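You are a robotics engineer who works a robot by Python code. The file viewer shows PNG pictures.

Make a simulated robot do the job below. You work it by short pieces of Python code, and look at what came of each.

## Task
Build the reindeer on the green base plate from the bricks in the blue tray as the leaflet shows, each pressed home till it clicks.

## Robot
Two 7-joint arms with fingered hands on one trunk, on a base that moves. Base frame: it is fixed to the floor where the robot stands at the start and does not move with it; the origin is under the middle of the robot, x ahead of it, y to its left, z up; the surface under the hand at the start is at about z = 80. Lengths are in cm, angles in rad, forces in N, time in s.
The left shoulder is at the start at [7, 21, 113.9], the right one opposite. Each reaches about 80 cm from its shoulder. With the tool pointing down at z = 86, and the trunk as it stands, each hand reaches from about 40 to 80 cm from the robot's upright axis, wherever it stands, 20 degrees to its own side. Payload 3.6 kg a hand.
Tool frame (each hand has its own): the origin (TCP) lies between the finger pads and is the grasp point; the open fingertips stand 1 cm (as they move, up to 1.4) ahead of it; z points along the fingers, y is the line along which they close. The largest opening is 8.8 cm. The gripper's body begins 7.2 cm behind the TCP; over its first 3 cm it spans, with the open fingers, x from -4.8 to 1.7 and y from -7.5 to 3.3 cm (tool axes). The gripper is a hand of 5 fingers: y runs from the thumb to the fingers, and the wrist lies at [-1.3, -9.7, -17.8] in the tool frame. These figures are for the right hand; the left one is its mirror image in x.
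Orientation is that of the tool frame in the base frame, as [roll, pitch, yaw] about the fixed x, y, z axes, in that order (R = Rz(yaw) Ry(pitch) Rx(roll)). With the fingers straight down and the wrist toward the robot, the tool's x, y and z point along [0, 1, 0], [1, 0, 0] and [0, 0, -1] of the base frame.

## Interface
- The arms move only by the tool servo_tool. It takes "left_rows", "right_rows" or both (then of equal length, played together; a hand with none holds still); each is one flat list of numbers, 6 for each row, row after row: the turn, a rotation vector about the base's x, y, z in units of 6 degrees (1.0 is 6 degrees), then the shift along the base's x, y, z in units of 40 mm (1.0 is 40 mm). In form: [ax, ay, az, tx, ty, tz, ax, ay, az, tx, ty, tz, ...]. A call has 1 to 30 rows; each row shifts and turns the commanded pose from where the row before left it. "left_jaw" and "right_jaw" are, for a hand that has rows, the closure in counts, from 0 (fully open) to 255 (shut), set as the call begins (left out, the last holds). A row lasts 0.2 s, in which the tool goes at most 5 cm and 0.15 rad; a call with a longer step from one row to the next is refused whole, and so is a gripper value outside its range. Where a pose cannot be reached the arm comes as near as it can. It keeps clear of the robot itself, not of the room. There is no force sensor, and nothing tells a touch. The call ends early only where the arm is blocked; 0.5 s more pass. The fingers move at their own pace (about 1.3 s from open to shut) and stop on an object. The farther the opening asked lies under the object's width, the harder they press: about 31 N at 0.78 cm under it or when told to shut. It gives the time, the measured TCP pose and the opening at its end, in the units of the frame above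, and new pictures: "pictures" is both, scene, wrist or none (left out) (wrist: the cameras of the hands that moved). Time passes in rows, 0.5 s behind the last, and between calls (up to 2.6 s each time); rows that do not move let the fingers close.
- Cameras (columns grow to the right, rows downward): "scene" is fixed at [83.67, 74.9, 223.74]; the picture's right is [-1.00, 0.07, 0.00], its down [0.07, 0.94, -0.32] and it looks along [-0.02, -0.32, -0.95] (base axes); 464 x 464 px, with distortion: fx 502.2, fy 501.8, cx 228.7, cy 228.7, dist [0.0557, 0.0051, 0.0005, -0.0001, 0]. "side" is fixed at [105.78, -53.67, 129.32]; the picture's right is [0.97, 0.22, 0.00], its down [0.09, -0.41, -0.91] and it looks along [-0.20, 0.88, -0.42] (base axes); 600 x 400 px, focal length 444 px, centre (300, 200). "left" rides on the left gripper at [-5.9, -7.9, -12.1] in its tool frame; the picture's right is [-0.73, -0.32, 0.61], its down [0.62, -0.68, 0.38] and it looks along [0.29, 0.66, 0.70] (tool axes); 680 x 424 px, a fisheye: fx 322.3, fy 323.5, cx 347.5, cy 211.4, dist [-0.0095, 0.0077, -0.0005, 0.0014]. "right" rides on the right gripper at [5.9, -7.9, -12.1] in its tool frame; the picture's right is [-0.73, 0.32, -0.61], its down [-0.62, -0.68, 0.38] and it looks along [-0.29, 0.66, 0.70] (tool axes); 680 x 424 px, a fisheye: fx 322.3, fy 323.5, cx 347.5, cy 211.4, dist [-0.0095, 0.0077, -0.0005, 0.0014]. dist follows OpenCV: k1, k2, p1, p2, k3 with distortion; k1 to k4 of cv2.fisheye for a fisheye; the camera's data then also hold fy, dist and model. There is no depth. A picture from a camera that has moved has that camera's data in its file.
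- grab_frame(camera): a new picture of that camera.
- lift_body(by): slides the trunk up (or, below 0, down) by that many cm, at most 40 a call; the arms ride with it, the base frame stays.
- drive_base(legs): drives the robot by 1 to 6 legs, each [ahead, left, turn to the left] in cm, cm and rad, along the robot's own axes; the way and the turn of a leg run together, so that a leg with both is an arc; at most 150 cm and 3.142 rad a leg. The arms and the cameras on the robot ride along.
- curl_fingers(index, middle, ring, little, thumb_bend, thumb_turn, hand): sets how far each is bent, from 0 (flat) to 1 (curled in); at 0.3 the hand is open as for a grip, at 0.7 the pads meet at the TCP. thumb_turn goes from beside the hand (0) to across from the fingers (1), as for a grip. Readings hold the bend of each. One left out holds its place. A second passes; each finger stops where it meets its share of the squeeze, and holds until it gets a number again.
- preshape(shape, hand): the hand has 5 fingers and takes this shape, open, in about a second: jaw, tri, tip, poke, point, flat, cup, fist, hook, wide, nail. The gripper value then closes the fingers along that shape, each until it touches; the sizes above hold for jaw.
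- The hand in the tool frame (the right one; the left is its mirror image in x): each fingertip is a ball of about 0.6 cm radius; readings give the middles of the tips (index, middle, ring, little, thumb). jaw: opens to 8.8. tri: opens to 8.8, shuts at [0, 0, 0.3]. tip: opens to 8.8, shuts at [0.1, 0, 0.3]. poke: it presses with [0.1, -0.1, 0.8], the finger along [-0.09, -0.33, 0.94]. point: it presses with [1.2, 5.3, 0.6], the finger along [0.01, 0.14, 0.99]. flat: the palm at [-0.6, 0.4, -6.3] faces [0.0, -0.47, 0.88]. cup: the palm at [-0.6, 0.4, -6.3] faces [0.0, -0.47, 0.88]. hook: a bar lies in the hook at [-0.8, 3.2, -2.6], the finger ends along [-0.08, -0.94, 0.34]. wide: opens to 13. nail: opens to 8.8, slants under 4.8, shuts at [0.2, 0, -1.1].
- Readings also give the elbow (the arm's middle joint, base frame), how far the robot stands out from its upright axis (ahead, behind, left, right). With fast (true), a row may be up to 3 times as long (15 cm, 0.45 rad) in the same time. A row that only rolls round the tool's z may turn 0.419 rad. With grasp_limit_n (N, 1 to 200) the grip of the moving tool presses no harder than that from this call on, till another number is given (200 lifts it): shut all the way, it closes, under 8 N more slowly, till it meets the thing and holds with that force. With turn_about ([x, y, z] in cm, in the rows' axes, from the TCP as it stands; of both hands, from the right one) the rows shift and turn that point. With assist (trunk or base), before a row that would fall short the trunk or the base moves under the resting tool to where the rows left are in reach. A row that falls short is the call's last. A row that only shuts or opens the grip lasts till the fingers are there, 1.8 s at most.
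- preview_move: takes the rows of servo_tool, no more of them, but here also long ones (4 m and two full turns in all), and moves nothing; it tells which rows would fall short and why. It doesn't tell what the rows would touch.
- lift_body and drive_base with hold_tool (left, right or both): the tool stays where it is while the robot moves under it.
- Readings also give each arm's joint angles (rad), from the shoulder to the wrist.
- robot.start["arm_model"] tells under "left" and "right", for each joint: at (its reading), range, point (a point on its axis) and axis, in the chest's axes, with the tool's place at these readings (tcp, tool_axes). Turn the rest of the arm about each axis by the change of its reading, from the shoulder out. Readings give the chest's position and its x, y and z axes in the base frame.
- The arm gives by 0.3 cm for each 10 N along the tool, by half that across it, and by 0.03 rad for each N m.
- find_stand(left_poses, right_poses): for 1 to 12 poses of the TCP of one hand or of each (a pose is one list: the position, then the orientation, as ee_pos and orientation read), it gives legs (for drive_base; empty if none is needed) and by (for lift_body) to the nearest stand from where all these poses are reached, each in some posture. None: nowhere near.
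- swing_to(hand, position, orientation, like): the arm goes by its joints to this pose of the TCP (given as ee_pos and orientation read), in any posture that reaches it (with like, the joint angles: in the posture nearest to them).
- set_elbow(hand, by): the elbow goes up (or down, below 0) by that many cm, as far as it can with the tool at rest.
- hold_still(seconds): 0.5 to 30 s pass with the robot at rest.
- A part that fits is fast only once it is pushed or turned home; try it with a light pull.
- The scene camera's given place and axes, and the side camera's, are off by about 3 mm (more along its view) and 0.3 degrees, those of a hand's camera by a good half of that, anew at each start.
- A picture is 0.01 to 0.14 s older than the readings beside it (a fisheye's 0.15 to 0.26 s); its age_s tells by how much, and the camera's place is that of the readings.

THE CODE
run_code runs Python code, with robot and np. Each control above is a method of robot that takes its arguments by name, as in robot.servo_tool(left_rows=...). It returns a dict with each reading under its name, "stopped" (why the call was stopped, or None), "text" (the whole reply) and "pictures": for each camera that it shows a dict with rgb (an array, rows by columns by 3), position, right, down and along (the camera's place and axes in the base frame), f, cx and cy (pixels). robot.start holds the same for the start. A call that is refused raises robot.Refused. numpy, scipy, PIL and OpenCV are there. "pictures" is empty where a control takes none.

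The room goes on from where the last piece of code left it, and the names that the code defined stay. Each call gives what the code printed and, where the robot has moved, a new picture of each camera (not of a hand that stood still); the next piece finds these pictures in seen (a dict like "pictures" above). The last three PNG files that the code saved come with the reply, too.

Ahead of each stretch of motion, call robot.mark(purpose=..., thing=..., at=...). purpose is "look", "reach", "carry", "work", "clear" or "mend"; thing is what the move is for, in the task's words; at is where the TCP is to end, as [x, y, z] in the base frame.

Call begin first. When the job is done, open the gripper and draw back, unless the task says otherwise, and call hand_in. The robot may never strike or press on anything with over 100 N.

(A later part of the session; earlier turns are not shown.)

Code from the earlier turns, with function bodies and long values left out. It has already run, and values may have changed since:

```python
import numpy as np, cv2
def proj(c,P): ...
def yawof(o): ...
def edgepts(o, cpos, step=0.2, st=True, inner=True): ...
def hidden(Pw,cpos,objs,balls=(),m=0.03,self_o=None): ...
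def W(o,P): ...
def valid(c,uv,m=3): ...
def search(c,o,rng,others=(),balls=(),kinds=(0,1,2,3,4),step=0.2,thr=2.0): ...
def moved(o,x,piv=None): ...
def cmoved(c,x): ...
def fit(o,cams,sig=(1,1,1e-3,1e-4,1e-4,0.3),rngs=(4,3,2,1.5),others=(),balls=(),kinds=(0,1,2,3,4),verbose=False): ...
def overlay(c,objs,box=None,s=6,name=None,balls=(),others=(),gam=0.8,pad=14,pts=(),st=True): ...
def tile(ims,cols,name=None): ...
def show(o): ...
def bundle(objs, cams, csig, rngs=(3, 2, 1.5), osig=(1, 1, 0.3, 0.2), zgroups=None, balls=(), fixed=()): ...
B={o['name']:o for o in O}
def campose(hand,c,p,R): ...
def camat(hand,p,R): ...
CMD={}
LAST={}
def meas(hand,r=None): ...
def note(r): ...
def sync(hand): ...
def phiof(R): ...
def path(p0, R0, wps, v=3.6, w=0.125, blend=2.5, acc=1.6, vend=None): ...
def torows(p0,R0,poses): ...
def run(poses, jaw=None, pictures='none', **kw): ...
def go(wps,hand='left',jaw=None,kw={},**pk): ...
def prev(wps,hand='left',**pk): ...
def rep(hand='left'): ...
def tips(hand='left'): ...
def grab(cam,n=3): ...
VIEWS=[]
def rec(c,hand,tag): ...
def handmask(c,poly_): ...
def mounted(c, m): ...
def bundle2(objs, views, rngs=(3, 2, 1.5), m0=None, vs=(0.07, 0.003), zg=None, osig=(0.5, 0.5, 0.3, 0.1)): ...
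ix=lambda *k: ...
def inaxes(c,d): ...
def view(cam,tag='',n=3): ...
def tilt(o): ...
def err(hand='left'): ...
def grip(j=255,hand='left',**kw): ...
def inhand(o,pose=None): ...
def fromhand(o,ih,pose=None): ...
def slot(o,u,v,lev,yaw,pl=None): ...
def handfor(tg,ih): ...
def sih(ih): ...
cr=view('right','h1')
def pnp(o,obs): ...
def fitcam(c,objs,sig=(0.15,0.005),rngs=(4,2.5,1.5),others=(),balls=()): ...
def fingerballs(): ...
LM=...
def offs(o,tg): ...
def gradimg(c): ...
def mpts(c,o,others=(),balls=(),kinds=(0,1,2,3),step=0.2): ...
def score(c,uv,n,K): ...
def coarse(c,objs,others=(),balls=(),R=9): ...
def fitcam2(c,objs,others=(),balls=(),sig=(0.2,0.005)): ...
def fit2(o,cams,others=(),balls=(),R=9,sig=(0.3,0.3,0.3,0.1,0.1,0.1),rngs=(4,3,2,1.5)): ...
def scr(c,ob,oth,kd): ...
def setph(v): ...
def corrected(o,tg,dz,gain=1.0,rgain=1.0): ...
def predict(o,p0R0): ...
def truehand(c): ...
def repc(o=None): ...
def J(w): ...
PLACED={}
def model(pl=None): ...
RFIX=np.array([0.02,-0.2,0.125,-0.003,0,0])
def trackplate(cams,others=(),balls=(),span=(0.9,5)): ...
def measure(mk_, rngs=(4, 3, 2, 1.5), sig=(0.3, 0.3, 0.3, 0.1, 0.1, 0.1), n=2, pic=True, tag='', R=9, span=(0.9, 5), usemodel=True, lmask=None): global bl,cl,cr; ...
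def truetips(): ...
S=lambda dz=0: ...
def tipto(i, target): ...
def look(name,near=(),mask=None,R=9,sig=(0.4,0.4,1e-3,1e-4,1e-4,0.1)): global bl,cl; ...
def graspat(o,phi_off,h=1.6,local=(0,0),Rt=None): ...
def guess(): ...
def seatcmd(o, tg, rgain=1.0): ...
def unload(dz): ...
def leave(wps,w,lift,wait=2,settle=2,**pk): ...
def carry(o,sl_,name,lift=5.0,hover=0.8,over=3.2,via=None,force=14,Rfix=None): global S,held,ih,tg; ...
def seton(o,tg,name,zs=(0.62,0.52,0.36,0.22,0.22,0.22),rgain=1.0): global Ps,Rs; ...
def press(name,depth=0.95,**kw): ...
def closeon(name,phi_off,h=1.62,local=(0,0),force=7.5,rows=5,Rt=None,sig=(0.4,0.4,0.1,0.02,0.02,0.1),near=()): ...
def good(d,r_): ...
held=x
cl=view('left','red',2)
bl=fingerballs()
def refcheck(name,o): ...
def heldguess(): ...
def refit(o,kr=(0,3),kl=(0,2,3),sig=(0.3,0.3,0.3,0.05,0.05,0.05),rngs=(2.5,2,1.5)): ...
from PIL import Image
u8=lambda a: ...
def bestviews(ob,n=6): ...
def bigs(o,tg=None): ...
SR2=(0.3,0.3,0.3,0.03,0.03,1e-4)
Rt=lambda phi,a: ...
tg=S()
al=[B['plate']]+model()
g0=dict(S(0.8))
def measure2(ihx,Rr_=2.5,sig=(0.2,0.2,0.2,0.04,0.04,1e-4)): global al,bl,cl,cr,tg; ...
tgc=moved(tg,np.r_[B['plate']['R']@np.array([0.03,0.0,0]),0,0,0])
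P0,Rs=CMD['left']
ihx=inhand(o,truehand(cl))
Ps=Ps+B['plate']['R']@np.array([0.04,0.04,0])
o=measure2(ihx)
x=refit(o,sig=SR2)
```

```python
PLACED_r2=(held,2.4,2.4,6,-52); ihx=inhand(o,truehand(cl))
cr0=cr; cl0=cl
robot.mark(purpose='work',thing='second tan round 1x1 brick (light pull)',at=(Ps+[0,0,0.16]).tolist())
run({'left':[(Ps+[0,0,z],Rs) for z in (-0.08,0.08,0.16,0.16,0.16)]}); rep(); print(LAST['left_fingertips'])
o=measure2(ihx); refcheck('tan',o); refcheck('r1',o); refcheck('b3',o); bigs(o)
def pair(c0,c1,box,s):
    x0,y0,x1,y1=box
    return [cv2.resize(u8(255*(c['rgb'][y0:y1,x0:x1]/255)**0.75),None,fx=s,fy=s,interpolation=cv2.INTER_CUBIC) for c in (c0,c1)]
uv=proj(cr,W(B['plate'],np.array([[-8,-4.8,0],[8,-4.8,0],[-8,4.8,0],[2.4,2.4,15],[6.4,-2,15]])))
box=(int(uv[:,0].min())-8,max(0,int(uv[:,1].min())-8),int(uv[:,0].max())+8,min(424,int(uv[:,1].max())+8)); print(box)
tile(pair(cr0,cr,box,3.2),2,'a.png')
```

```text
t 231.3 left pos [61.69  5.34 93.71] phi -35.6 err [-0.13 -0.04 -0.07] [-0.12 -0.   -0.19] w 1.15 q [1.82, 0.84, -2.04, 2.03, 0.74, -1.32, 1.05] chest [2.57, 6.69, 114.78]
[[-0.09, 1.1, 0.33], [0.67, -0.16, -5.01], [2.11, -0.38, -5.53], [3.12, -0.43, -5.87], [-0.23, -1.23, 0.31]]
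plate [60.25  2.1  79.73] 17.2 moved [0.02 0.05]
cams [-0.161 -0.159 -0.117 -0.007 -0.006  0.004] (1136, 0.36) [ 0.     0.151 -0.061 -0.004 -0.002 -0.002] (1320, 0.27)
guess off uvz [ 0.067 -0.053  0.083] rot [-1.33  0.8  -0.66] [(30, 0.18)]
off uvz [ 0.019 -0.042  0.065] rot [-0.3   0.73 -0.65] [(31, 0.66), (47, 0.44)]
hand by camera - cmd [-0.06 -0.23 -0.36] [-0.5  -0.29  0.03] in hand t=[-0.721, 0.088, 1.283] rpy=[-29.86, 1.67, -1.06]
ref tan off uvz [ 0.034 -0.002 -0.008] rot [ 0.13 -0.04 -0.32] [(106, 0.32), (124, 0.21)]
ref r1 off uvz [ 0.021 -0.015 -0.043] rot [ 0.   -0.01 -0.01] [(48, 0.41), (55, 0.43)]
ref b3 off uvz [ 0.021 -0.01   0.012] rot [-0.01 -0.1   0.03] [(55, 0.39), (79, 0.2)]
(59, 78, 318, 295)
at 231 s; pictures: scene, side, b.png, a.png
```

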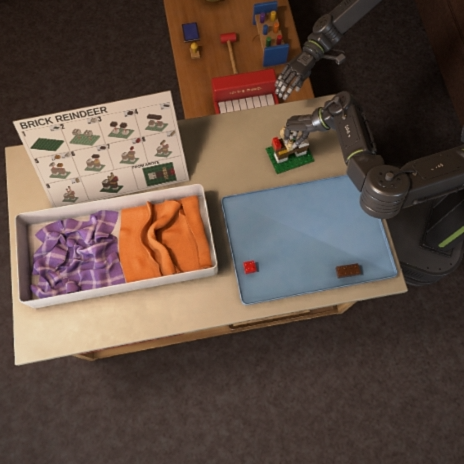

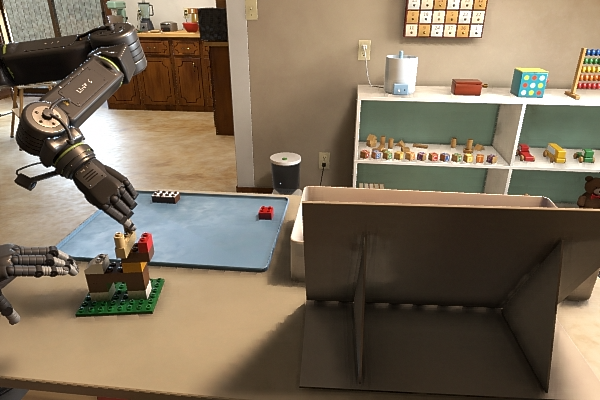

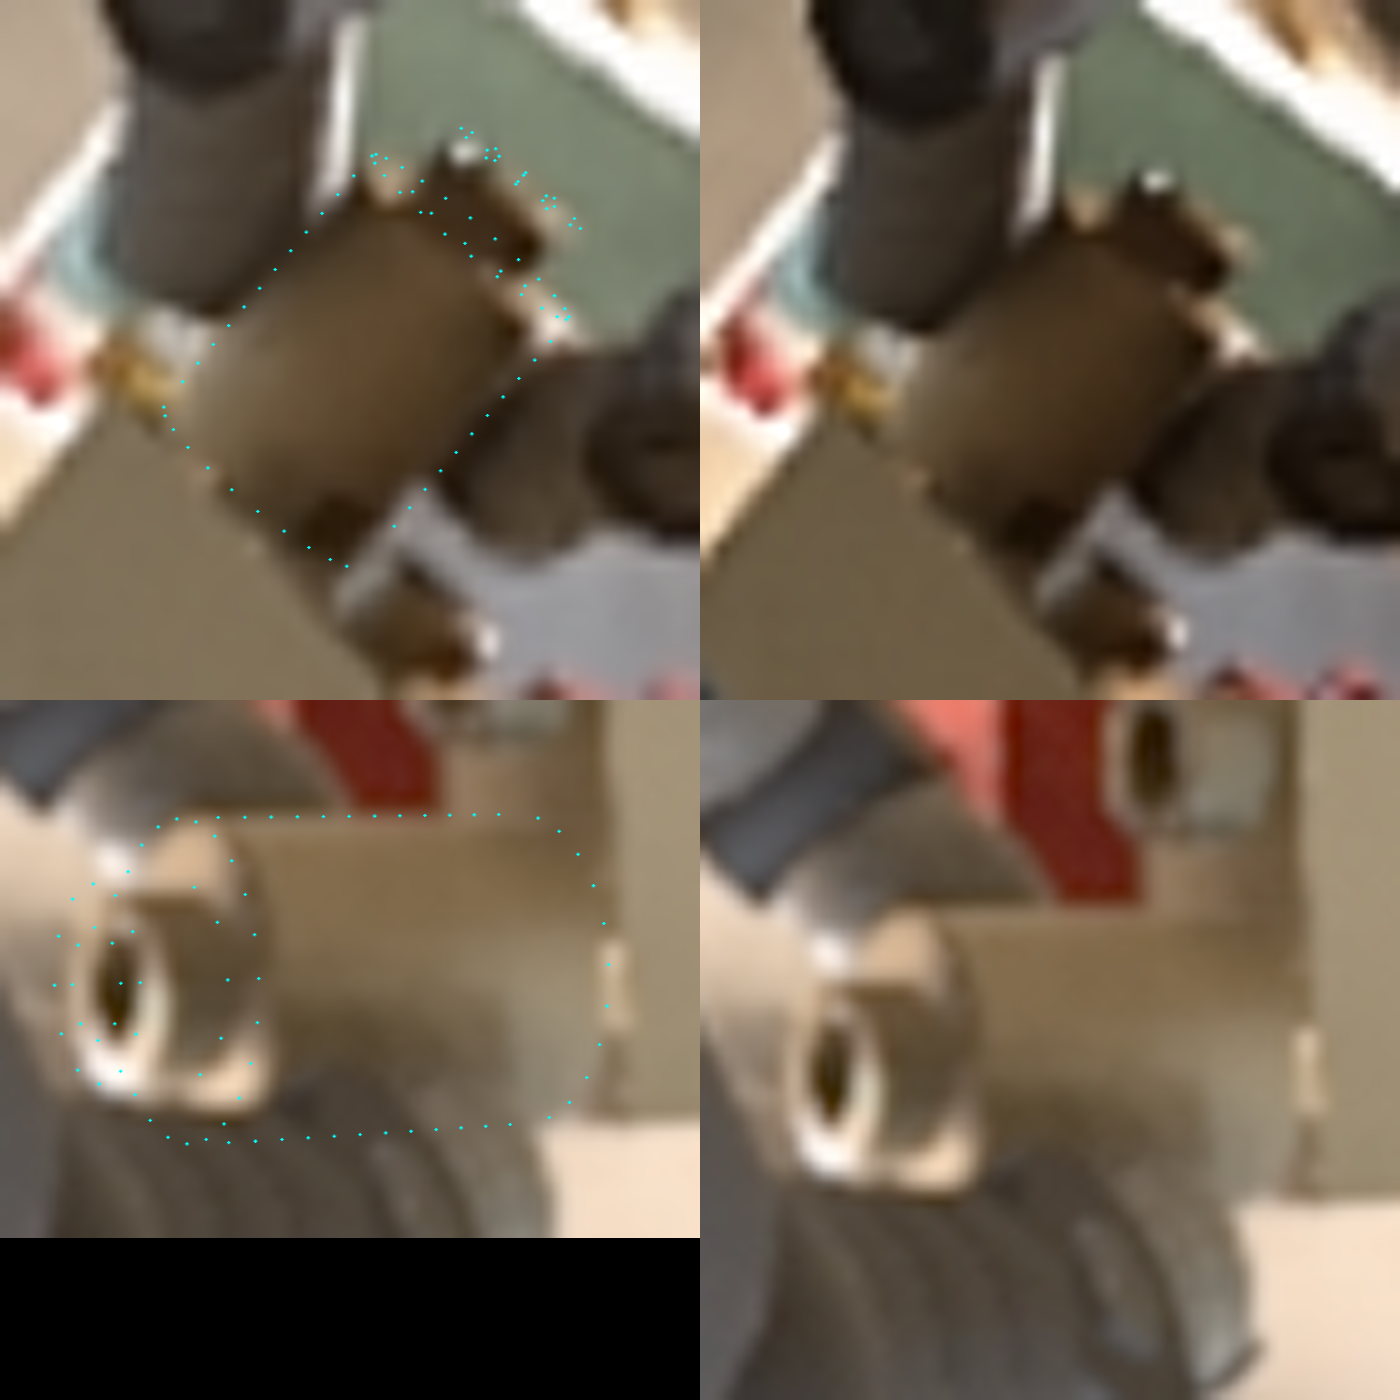

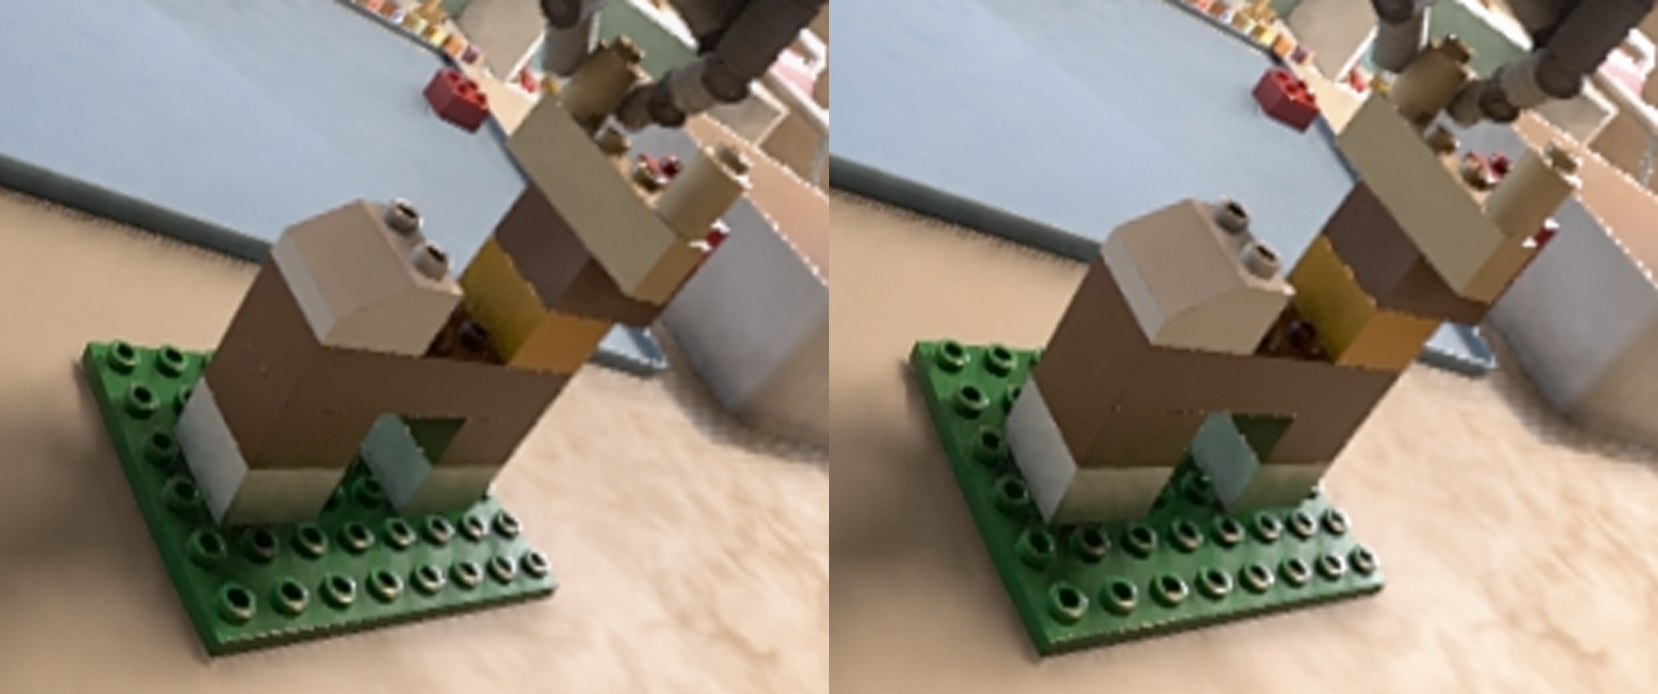

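```python
PLACED['r2']=PLACED_r2
Pe=np.array([54,21,100.0]); Re=Rt(-48,8)
robot.mark(purpose='clear',thing='second tan round 1x1 brick',at=Pe.tolist())
P,R=Ps+[0,0,0.04],Rs; p0,R0=CMD['left']
ps=[(P,R)]*3+path(P,R,[(P+[0,0,3.6],R),(Pe,Re)],acc=1.2,blend=2.0,vend=0.7); ps+=[ps[-1]]*2
t=robot.preview_move(left_rows=torows(p0,R0,ps))['text']; print(t[:100])
if t.startswith('every row'):
    run({'left':ps},{'left':J(3.3)}); rep()
cl=view('left','final',4); cr=cmoved(view('right','final',4),RFIX); bl=fingerballs(); cl['mask']=LM
B['plate']=trackplate([cr],[],bl); al=[B['plate']]+model(); print(show(B['plate']))
cl=fitcam2(cl,al,[],bl); cr=fitcam2(cr,al,[],bl); print(cl['dx'].round(3),cl['res'],cr['dx'].round(3),cr['res'])
ms=model()
for m in ms:
    x=fit(m,[cl,cr],sig=(0.1,0.1,0.15,0.02,0.02,0.01 if m['kind']!='round' else 1e-4),rngs=(2.5,2,1.5),others=[B['plate']]+[a for a in ms if a is not m],balls=bl); print(m['name'],end=' '); offs(x,m)
def cropm(c,s,fn):
    uv=proj(c,W(B['plate'],np.array([[-8,-4.8,0],[8,-4.8,0],[-8,4.8,0],[8,4.8,0],[2.4,3.2,15],[2.4,-3.2,15],[6.4,-2,13],[6.4,2,13]])))
    x0,y0,x1,y1=max(0,int(uv[:,0].min())-6),max(0,int(uv[:,1].min())-6),int(uv[:,0].max())+6,min(c['rgb'].shape[0],int(uv[:,1].max())+6)
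    im=u8(255*(c['rgb'][y0:y1,x0:x1]/255)**0.75); k=s/max(im.shape[:2])
    Image.fromarray(cv2.resize(im,None,fx=k,fy=k,interpolation=cv2.INTER_CUBIC)).save(fn)
cropm(cl,1000,'a.png'); cropm(cr,1100,'b.png'); cropm(view('side','',8),800,'c.png')
```

```text
every row is in reach
left fingertips at the last pose, as now bent (base frame): [[54.7, 20.0, 99.6
t 234.4 left pos [54.09 20.97 99.98] phi -48.1 err [ 0.09 -0.03 -0.02] [ 0.19 -0.16 -0.05] w 3.18 q [2.1, 1.7, -1.96, 2.32, 1.34, -1.11, 0.22] chest [2.53, 6.65, 114.95]
plate t=[60.323, 2.131, 79.729] rpy=[-0.01, -0.01, 17.19] [(428, 0.21)]
[-0.08  -0.322 -0.06   0.    -0.006  0.008] (1467, 0.37) [ 0.     0.042 -0.098  0.    -0.002 -0.001] (1368, 0.25)
wB off uvz [-0.024  0.014  0.023] rot [ 0.28  0.39 -0.06] [(69, 0.27), (62, 0.17)]
wA off uvz [-0.029 -0.01   0.015] rot [-0.02  0.38 -0.06] [(71, 0.44), (78, 0.13)]
bB off uvz [-0.012 -0.001  0.049] rot [-0.05 -0.03  0.  ] [(50, 0.2), (46, 0.21)]
bA off uvz [0.017 0.006 0.015] rot [-0.37 -0.1  -0.22] [(71, 0.31), (77, 0.22)]
b6 off uvz [ 0.     0.033 -0.012] rot [ 0.28  0.05 -0.04] [(165, 0.37), (128, 0.19)]
or off uvz [-0.013  0.     0.014] rot [0.14 0.55 0.13] [(77, 0.33), (76, 0.25)]
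sl off uvz [-0.004  0.003 -0.003] rot [ 0.04  0.38 -0.21] [(134, 0.42), (128, 0.17)]
b3 off uvz [ 0.025 -0.015  0.03 ] rot [-0.07 -0.4  -0.17] [(77, 0.29), (80, 0.2)]
red off uvz [-0.041 -0.021 -0.033] rot [ 0.06  0.24 -0.01] [(76, 0.28), (29, 0.16)]
tan off uvz [0.015 0.007 0.008] rot [ 0.48 -0.25 -0.11] [(121, 0.23), (123, 0.23)]
r1 off uvz [ 0.024  0.    -0.036] rot [-0.13  0.03  0.  ] [(45, 0.29), (53, 0.44)]
r2 off uvz [ 0.051  0.014 -0.031] rot [ 0.4   0.14 -0.  ] [(55, 0.29), (47, 0.61)]
at 234 s; pictures: scene, left, side, a.png, b.png, c.png
```

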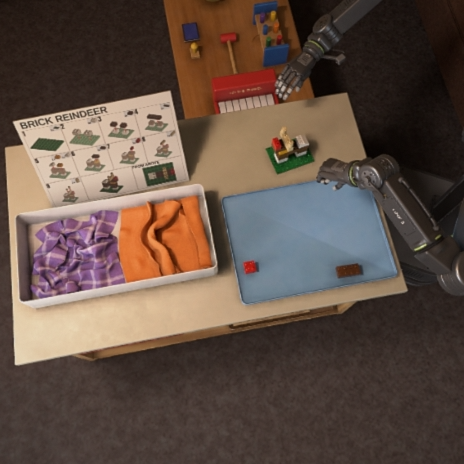

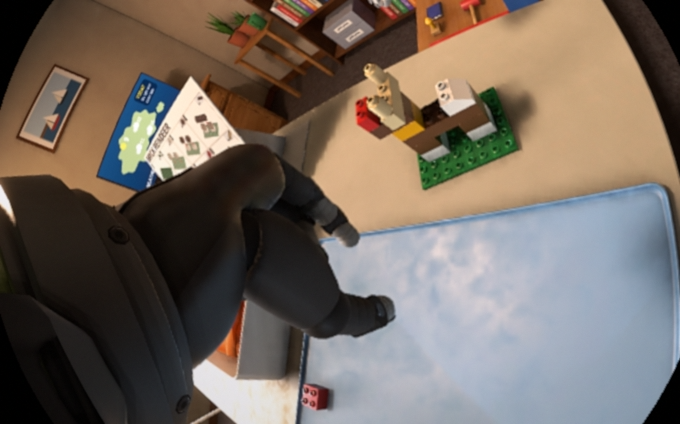

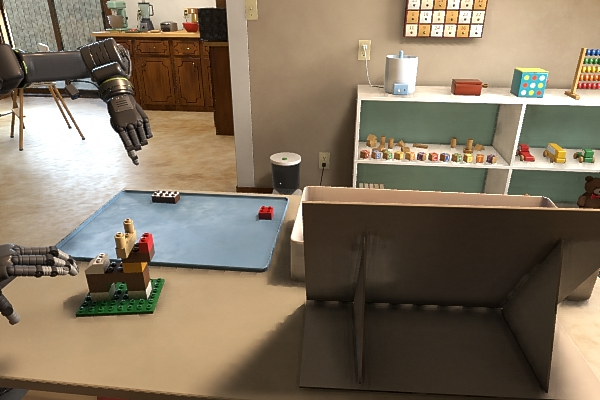

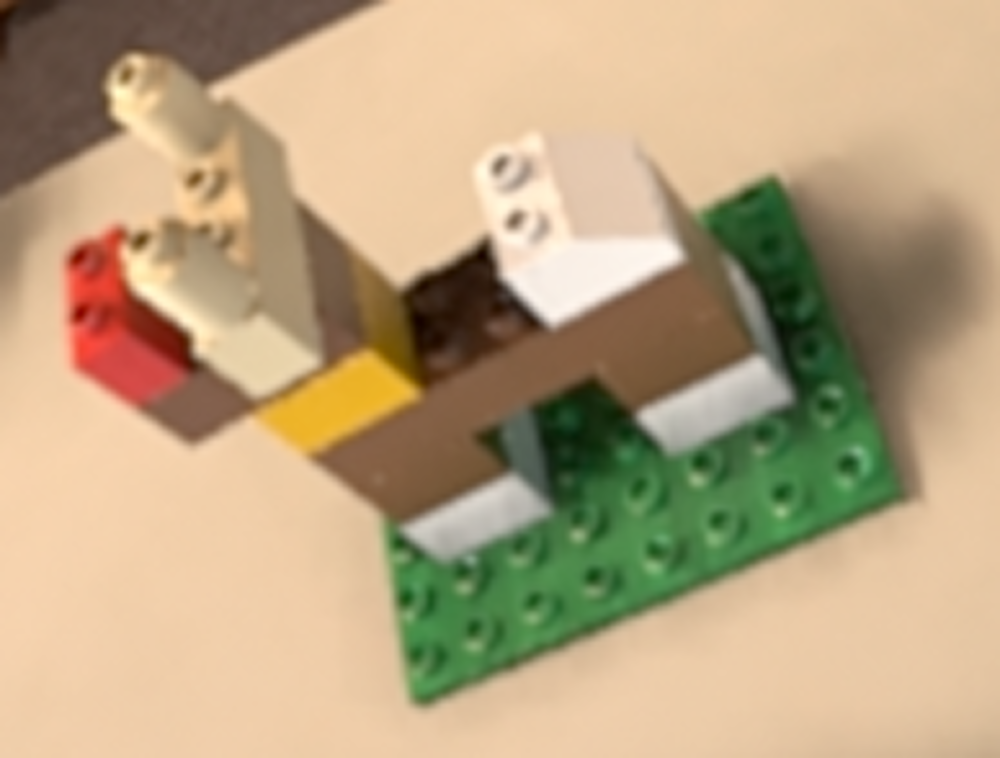

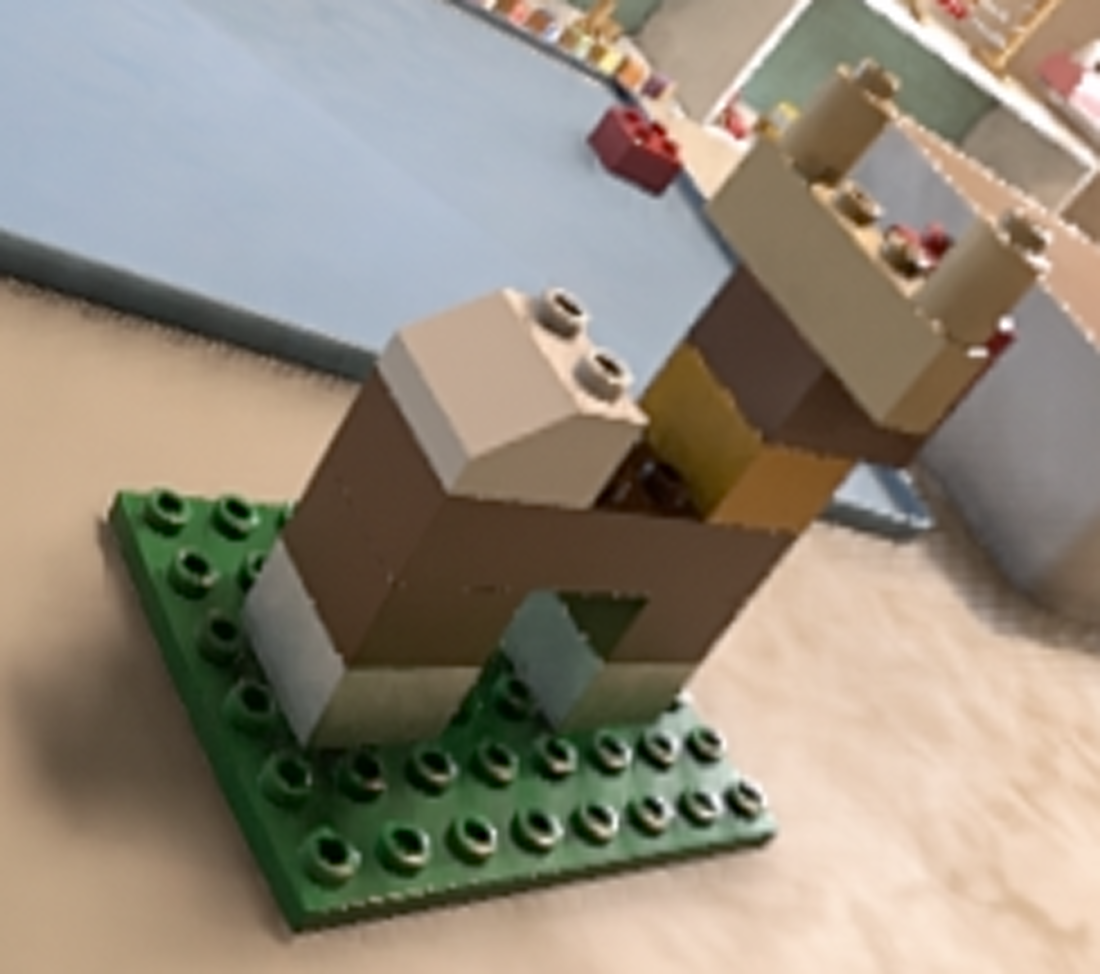

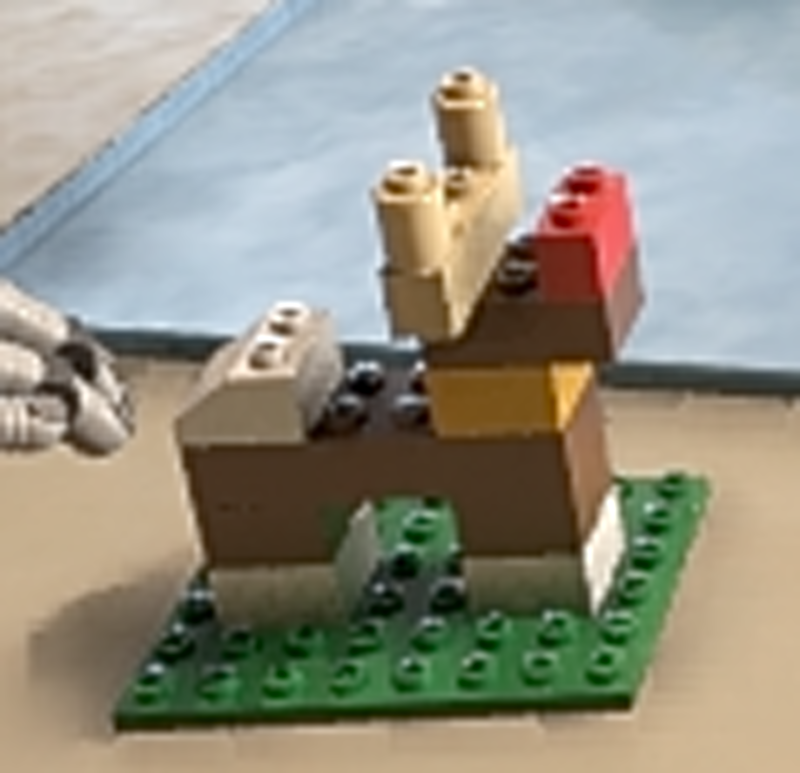

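```python
cs=view('scene','',12)
im=u8(cs['rgb'][85:212,8:195]); Image.fromarray(cv2.resize(im,None,fx=7,fy=7,interpolation=cv2.INTER_CUBIC)).save('a.png')
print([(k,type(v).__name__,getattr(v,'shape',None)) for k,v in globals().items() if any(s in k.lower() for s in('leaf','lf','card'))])
import glob,os
print(sorted(glob.glob('*.png')))
print([(i,c['tag'],c['hand'],np.round(c['position']).tolist()) for i,c in enumerate(VIEWS[:8])])
```

```text
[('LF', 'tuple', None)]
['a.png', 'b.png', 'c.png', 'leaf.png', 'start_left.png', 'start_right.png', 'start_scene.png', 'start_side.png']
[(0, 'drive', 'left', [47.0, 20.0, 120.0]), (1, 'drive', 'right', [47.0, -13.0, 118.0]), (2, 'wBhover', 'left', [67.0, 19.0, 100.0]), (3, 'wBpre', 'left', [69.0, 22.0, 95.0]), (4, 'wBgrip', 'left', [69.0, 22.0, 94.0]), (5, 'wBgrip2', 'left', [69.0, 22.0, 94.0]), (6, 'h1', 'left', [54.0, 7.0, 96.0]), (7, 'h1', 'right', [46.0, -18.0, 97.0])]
at 234 s; pictures: a.png
```

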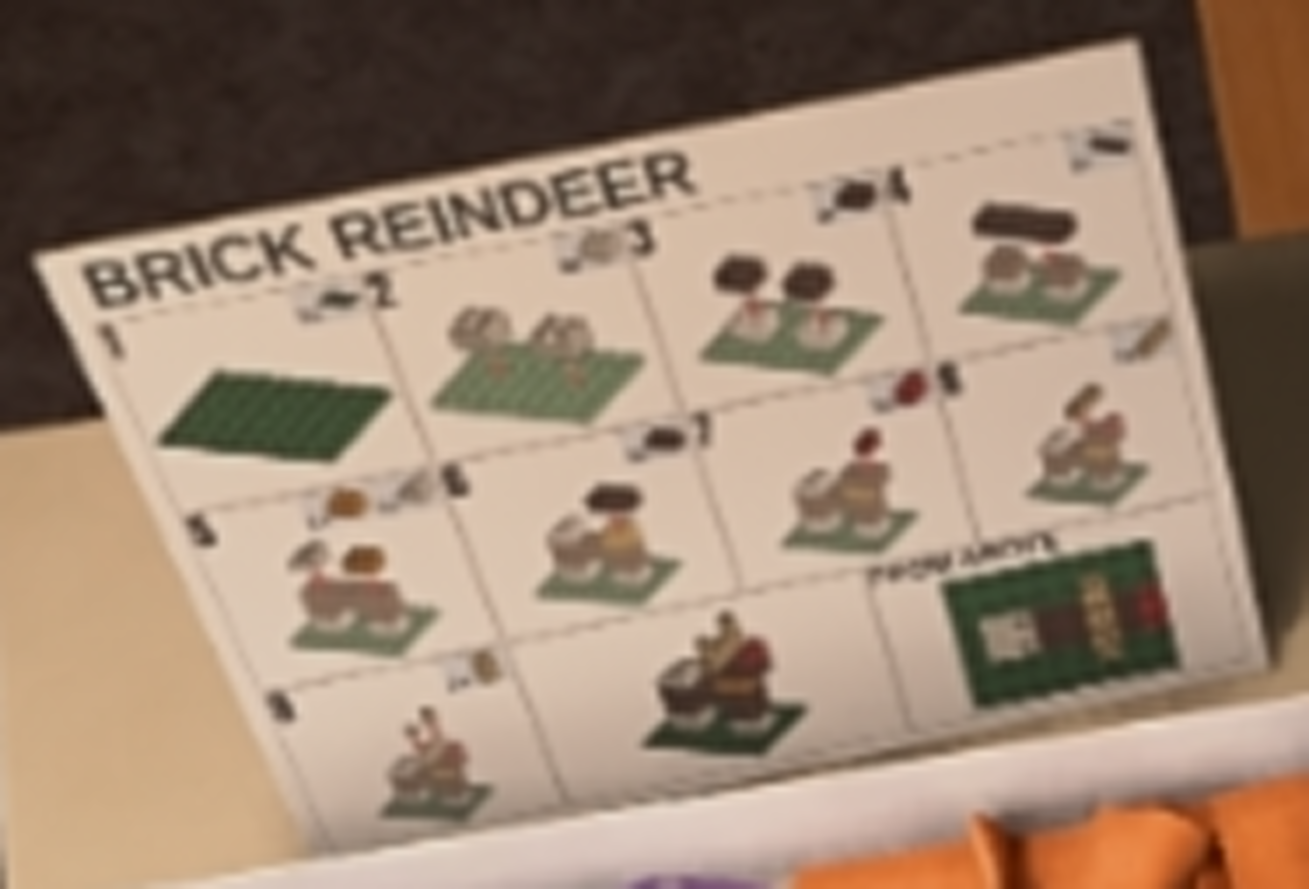

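```python
p0,R0=CMD['right']; Pe=p0+np.array([-6,-8,10.0])
ps=path(p0,R0,[(Pe,R0)],acc=1.2,vend=0.7); ps+=[ps[-1]]*2
t=robot.preview_move(right_rows=torows(p0,R0,ps))['text']; print(t[:200])
if t.startswith('every row'):
    robot.mark(purpose='clear',thing='reindeer',at=Pe.tolist())
    run({'right':ps,'left':[CMD['left']]*len(ps)},{'left':0}); rep(); rep('right'); print(LAST['stopped'],LAST['left_fingertips'])
cropm(view('side','',8),700,'a.png')
s0=np.array(Image.open('start_scene.png').convert('RGB')); s1=u8(view('scene','',6)['rgb'])
tile([cv2.resize(a[:380],None,fx=1.7,fy=1.7,interpolation=cv2.INTER_CUBIC) for a in (s0,s1)],2,'b.png')
```

```text
every row is in reach
right fingertips at the last pose, as now bent (base frame): [[56.1, -17.3, 104.7], [57.2, -18.1, 104.7], [58.1, -19.2, 104.9], [58.3, -20.9, 106.1], [50.9, -23.6, 99.1]]
t 236.5 left pos [54.09 20.97 99.98] phi -48.1 err [ 0.09 -0.03 -0.02] [ 0.19 -0.16 -0.05] w 8.29 q [2.12, 1.7, -1.95, 2.31, 1.36, -1.14, 0.22] chest [2.45, 6.55, 114.34]
t 236.5 right pos [ 53.69 -20.75 102.02] phi 47.1 err [-0.11 -0.15 -0.18] [0.07 0.01 0.11] w 8.76 q [2.06, 0.54, -2.44, 1.56, -2.36, -0.56, -2.1] chest [2.45, 6.55, 114.34]
None [[-0.01, 4.9, 0.23], [0.63, -0.37, -4.03], [2.11, -0.59, -4.58], [3.13, -0.67, -5.17], [-0.04, -5.13, 0.13]]
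at 237 s; pictures: scene, right, left, side, a.png, b.png
```

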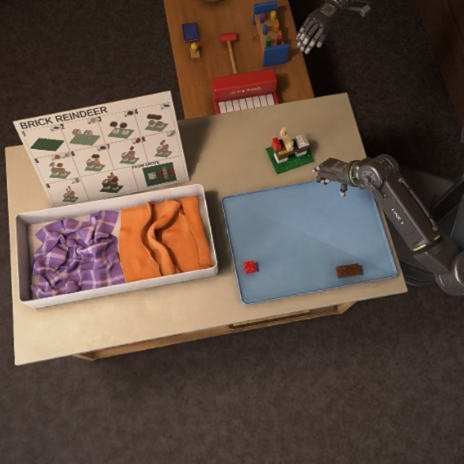

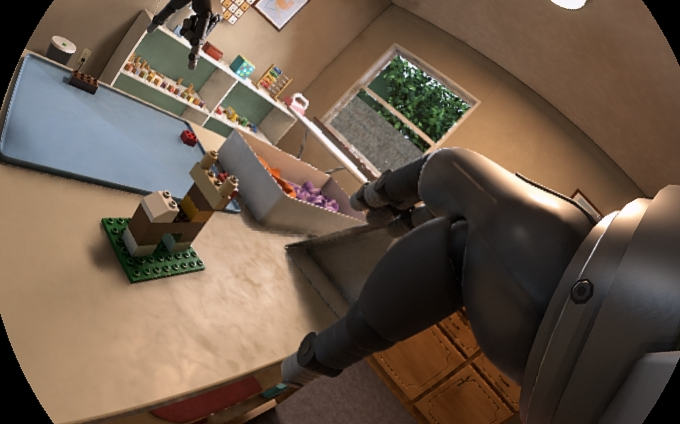

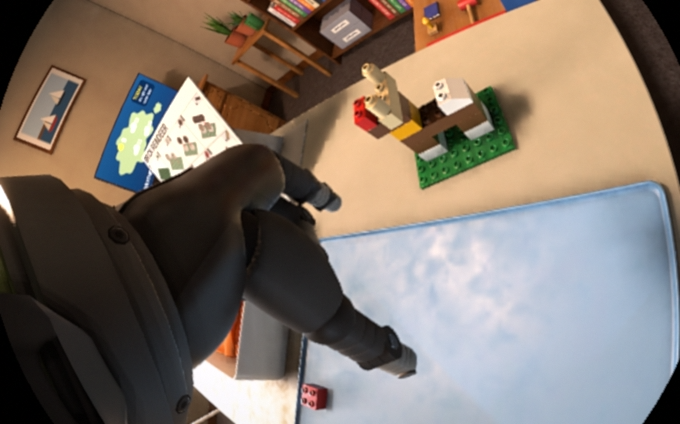

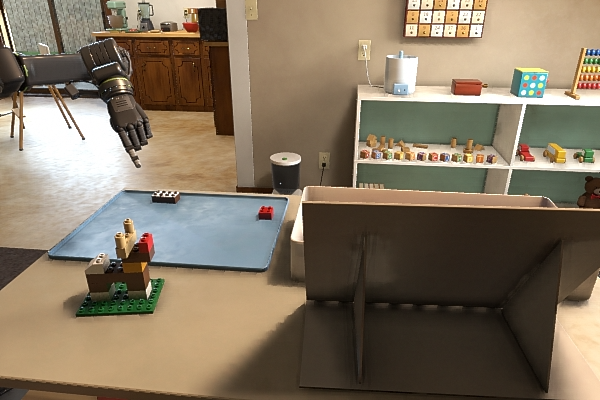

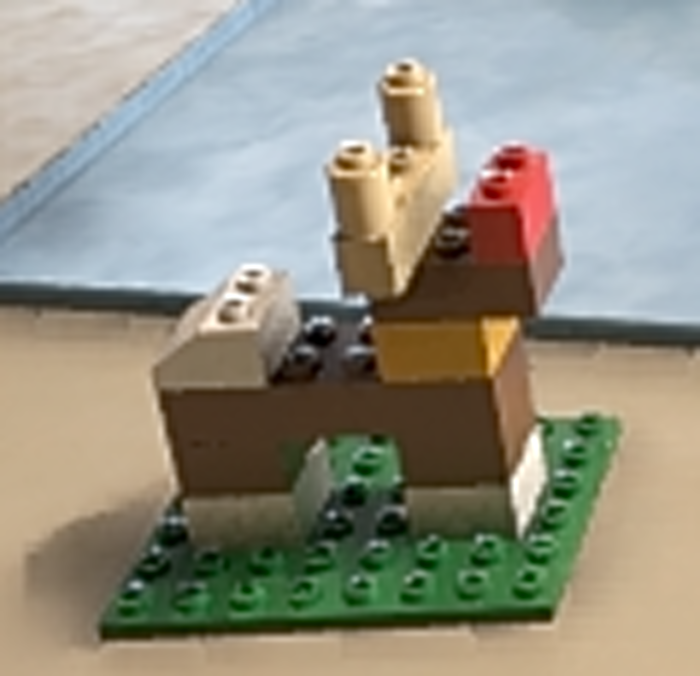

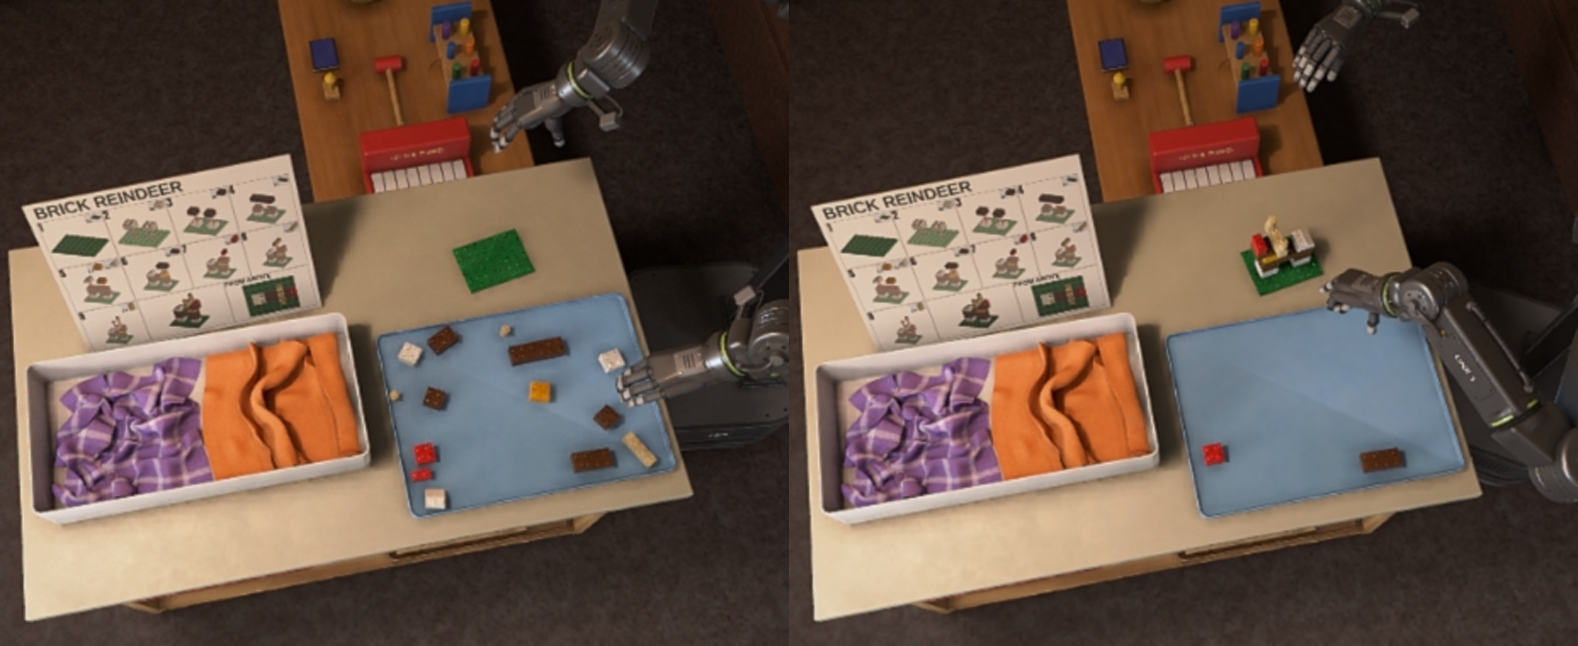

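Request:
hand_in()

```text
Handed in.
```

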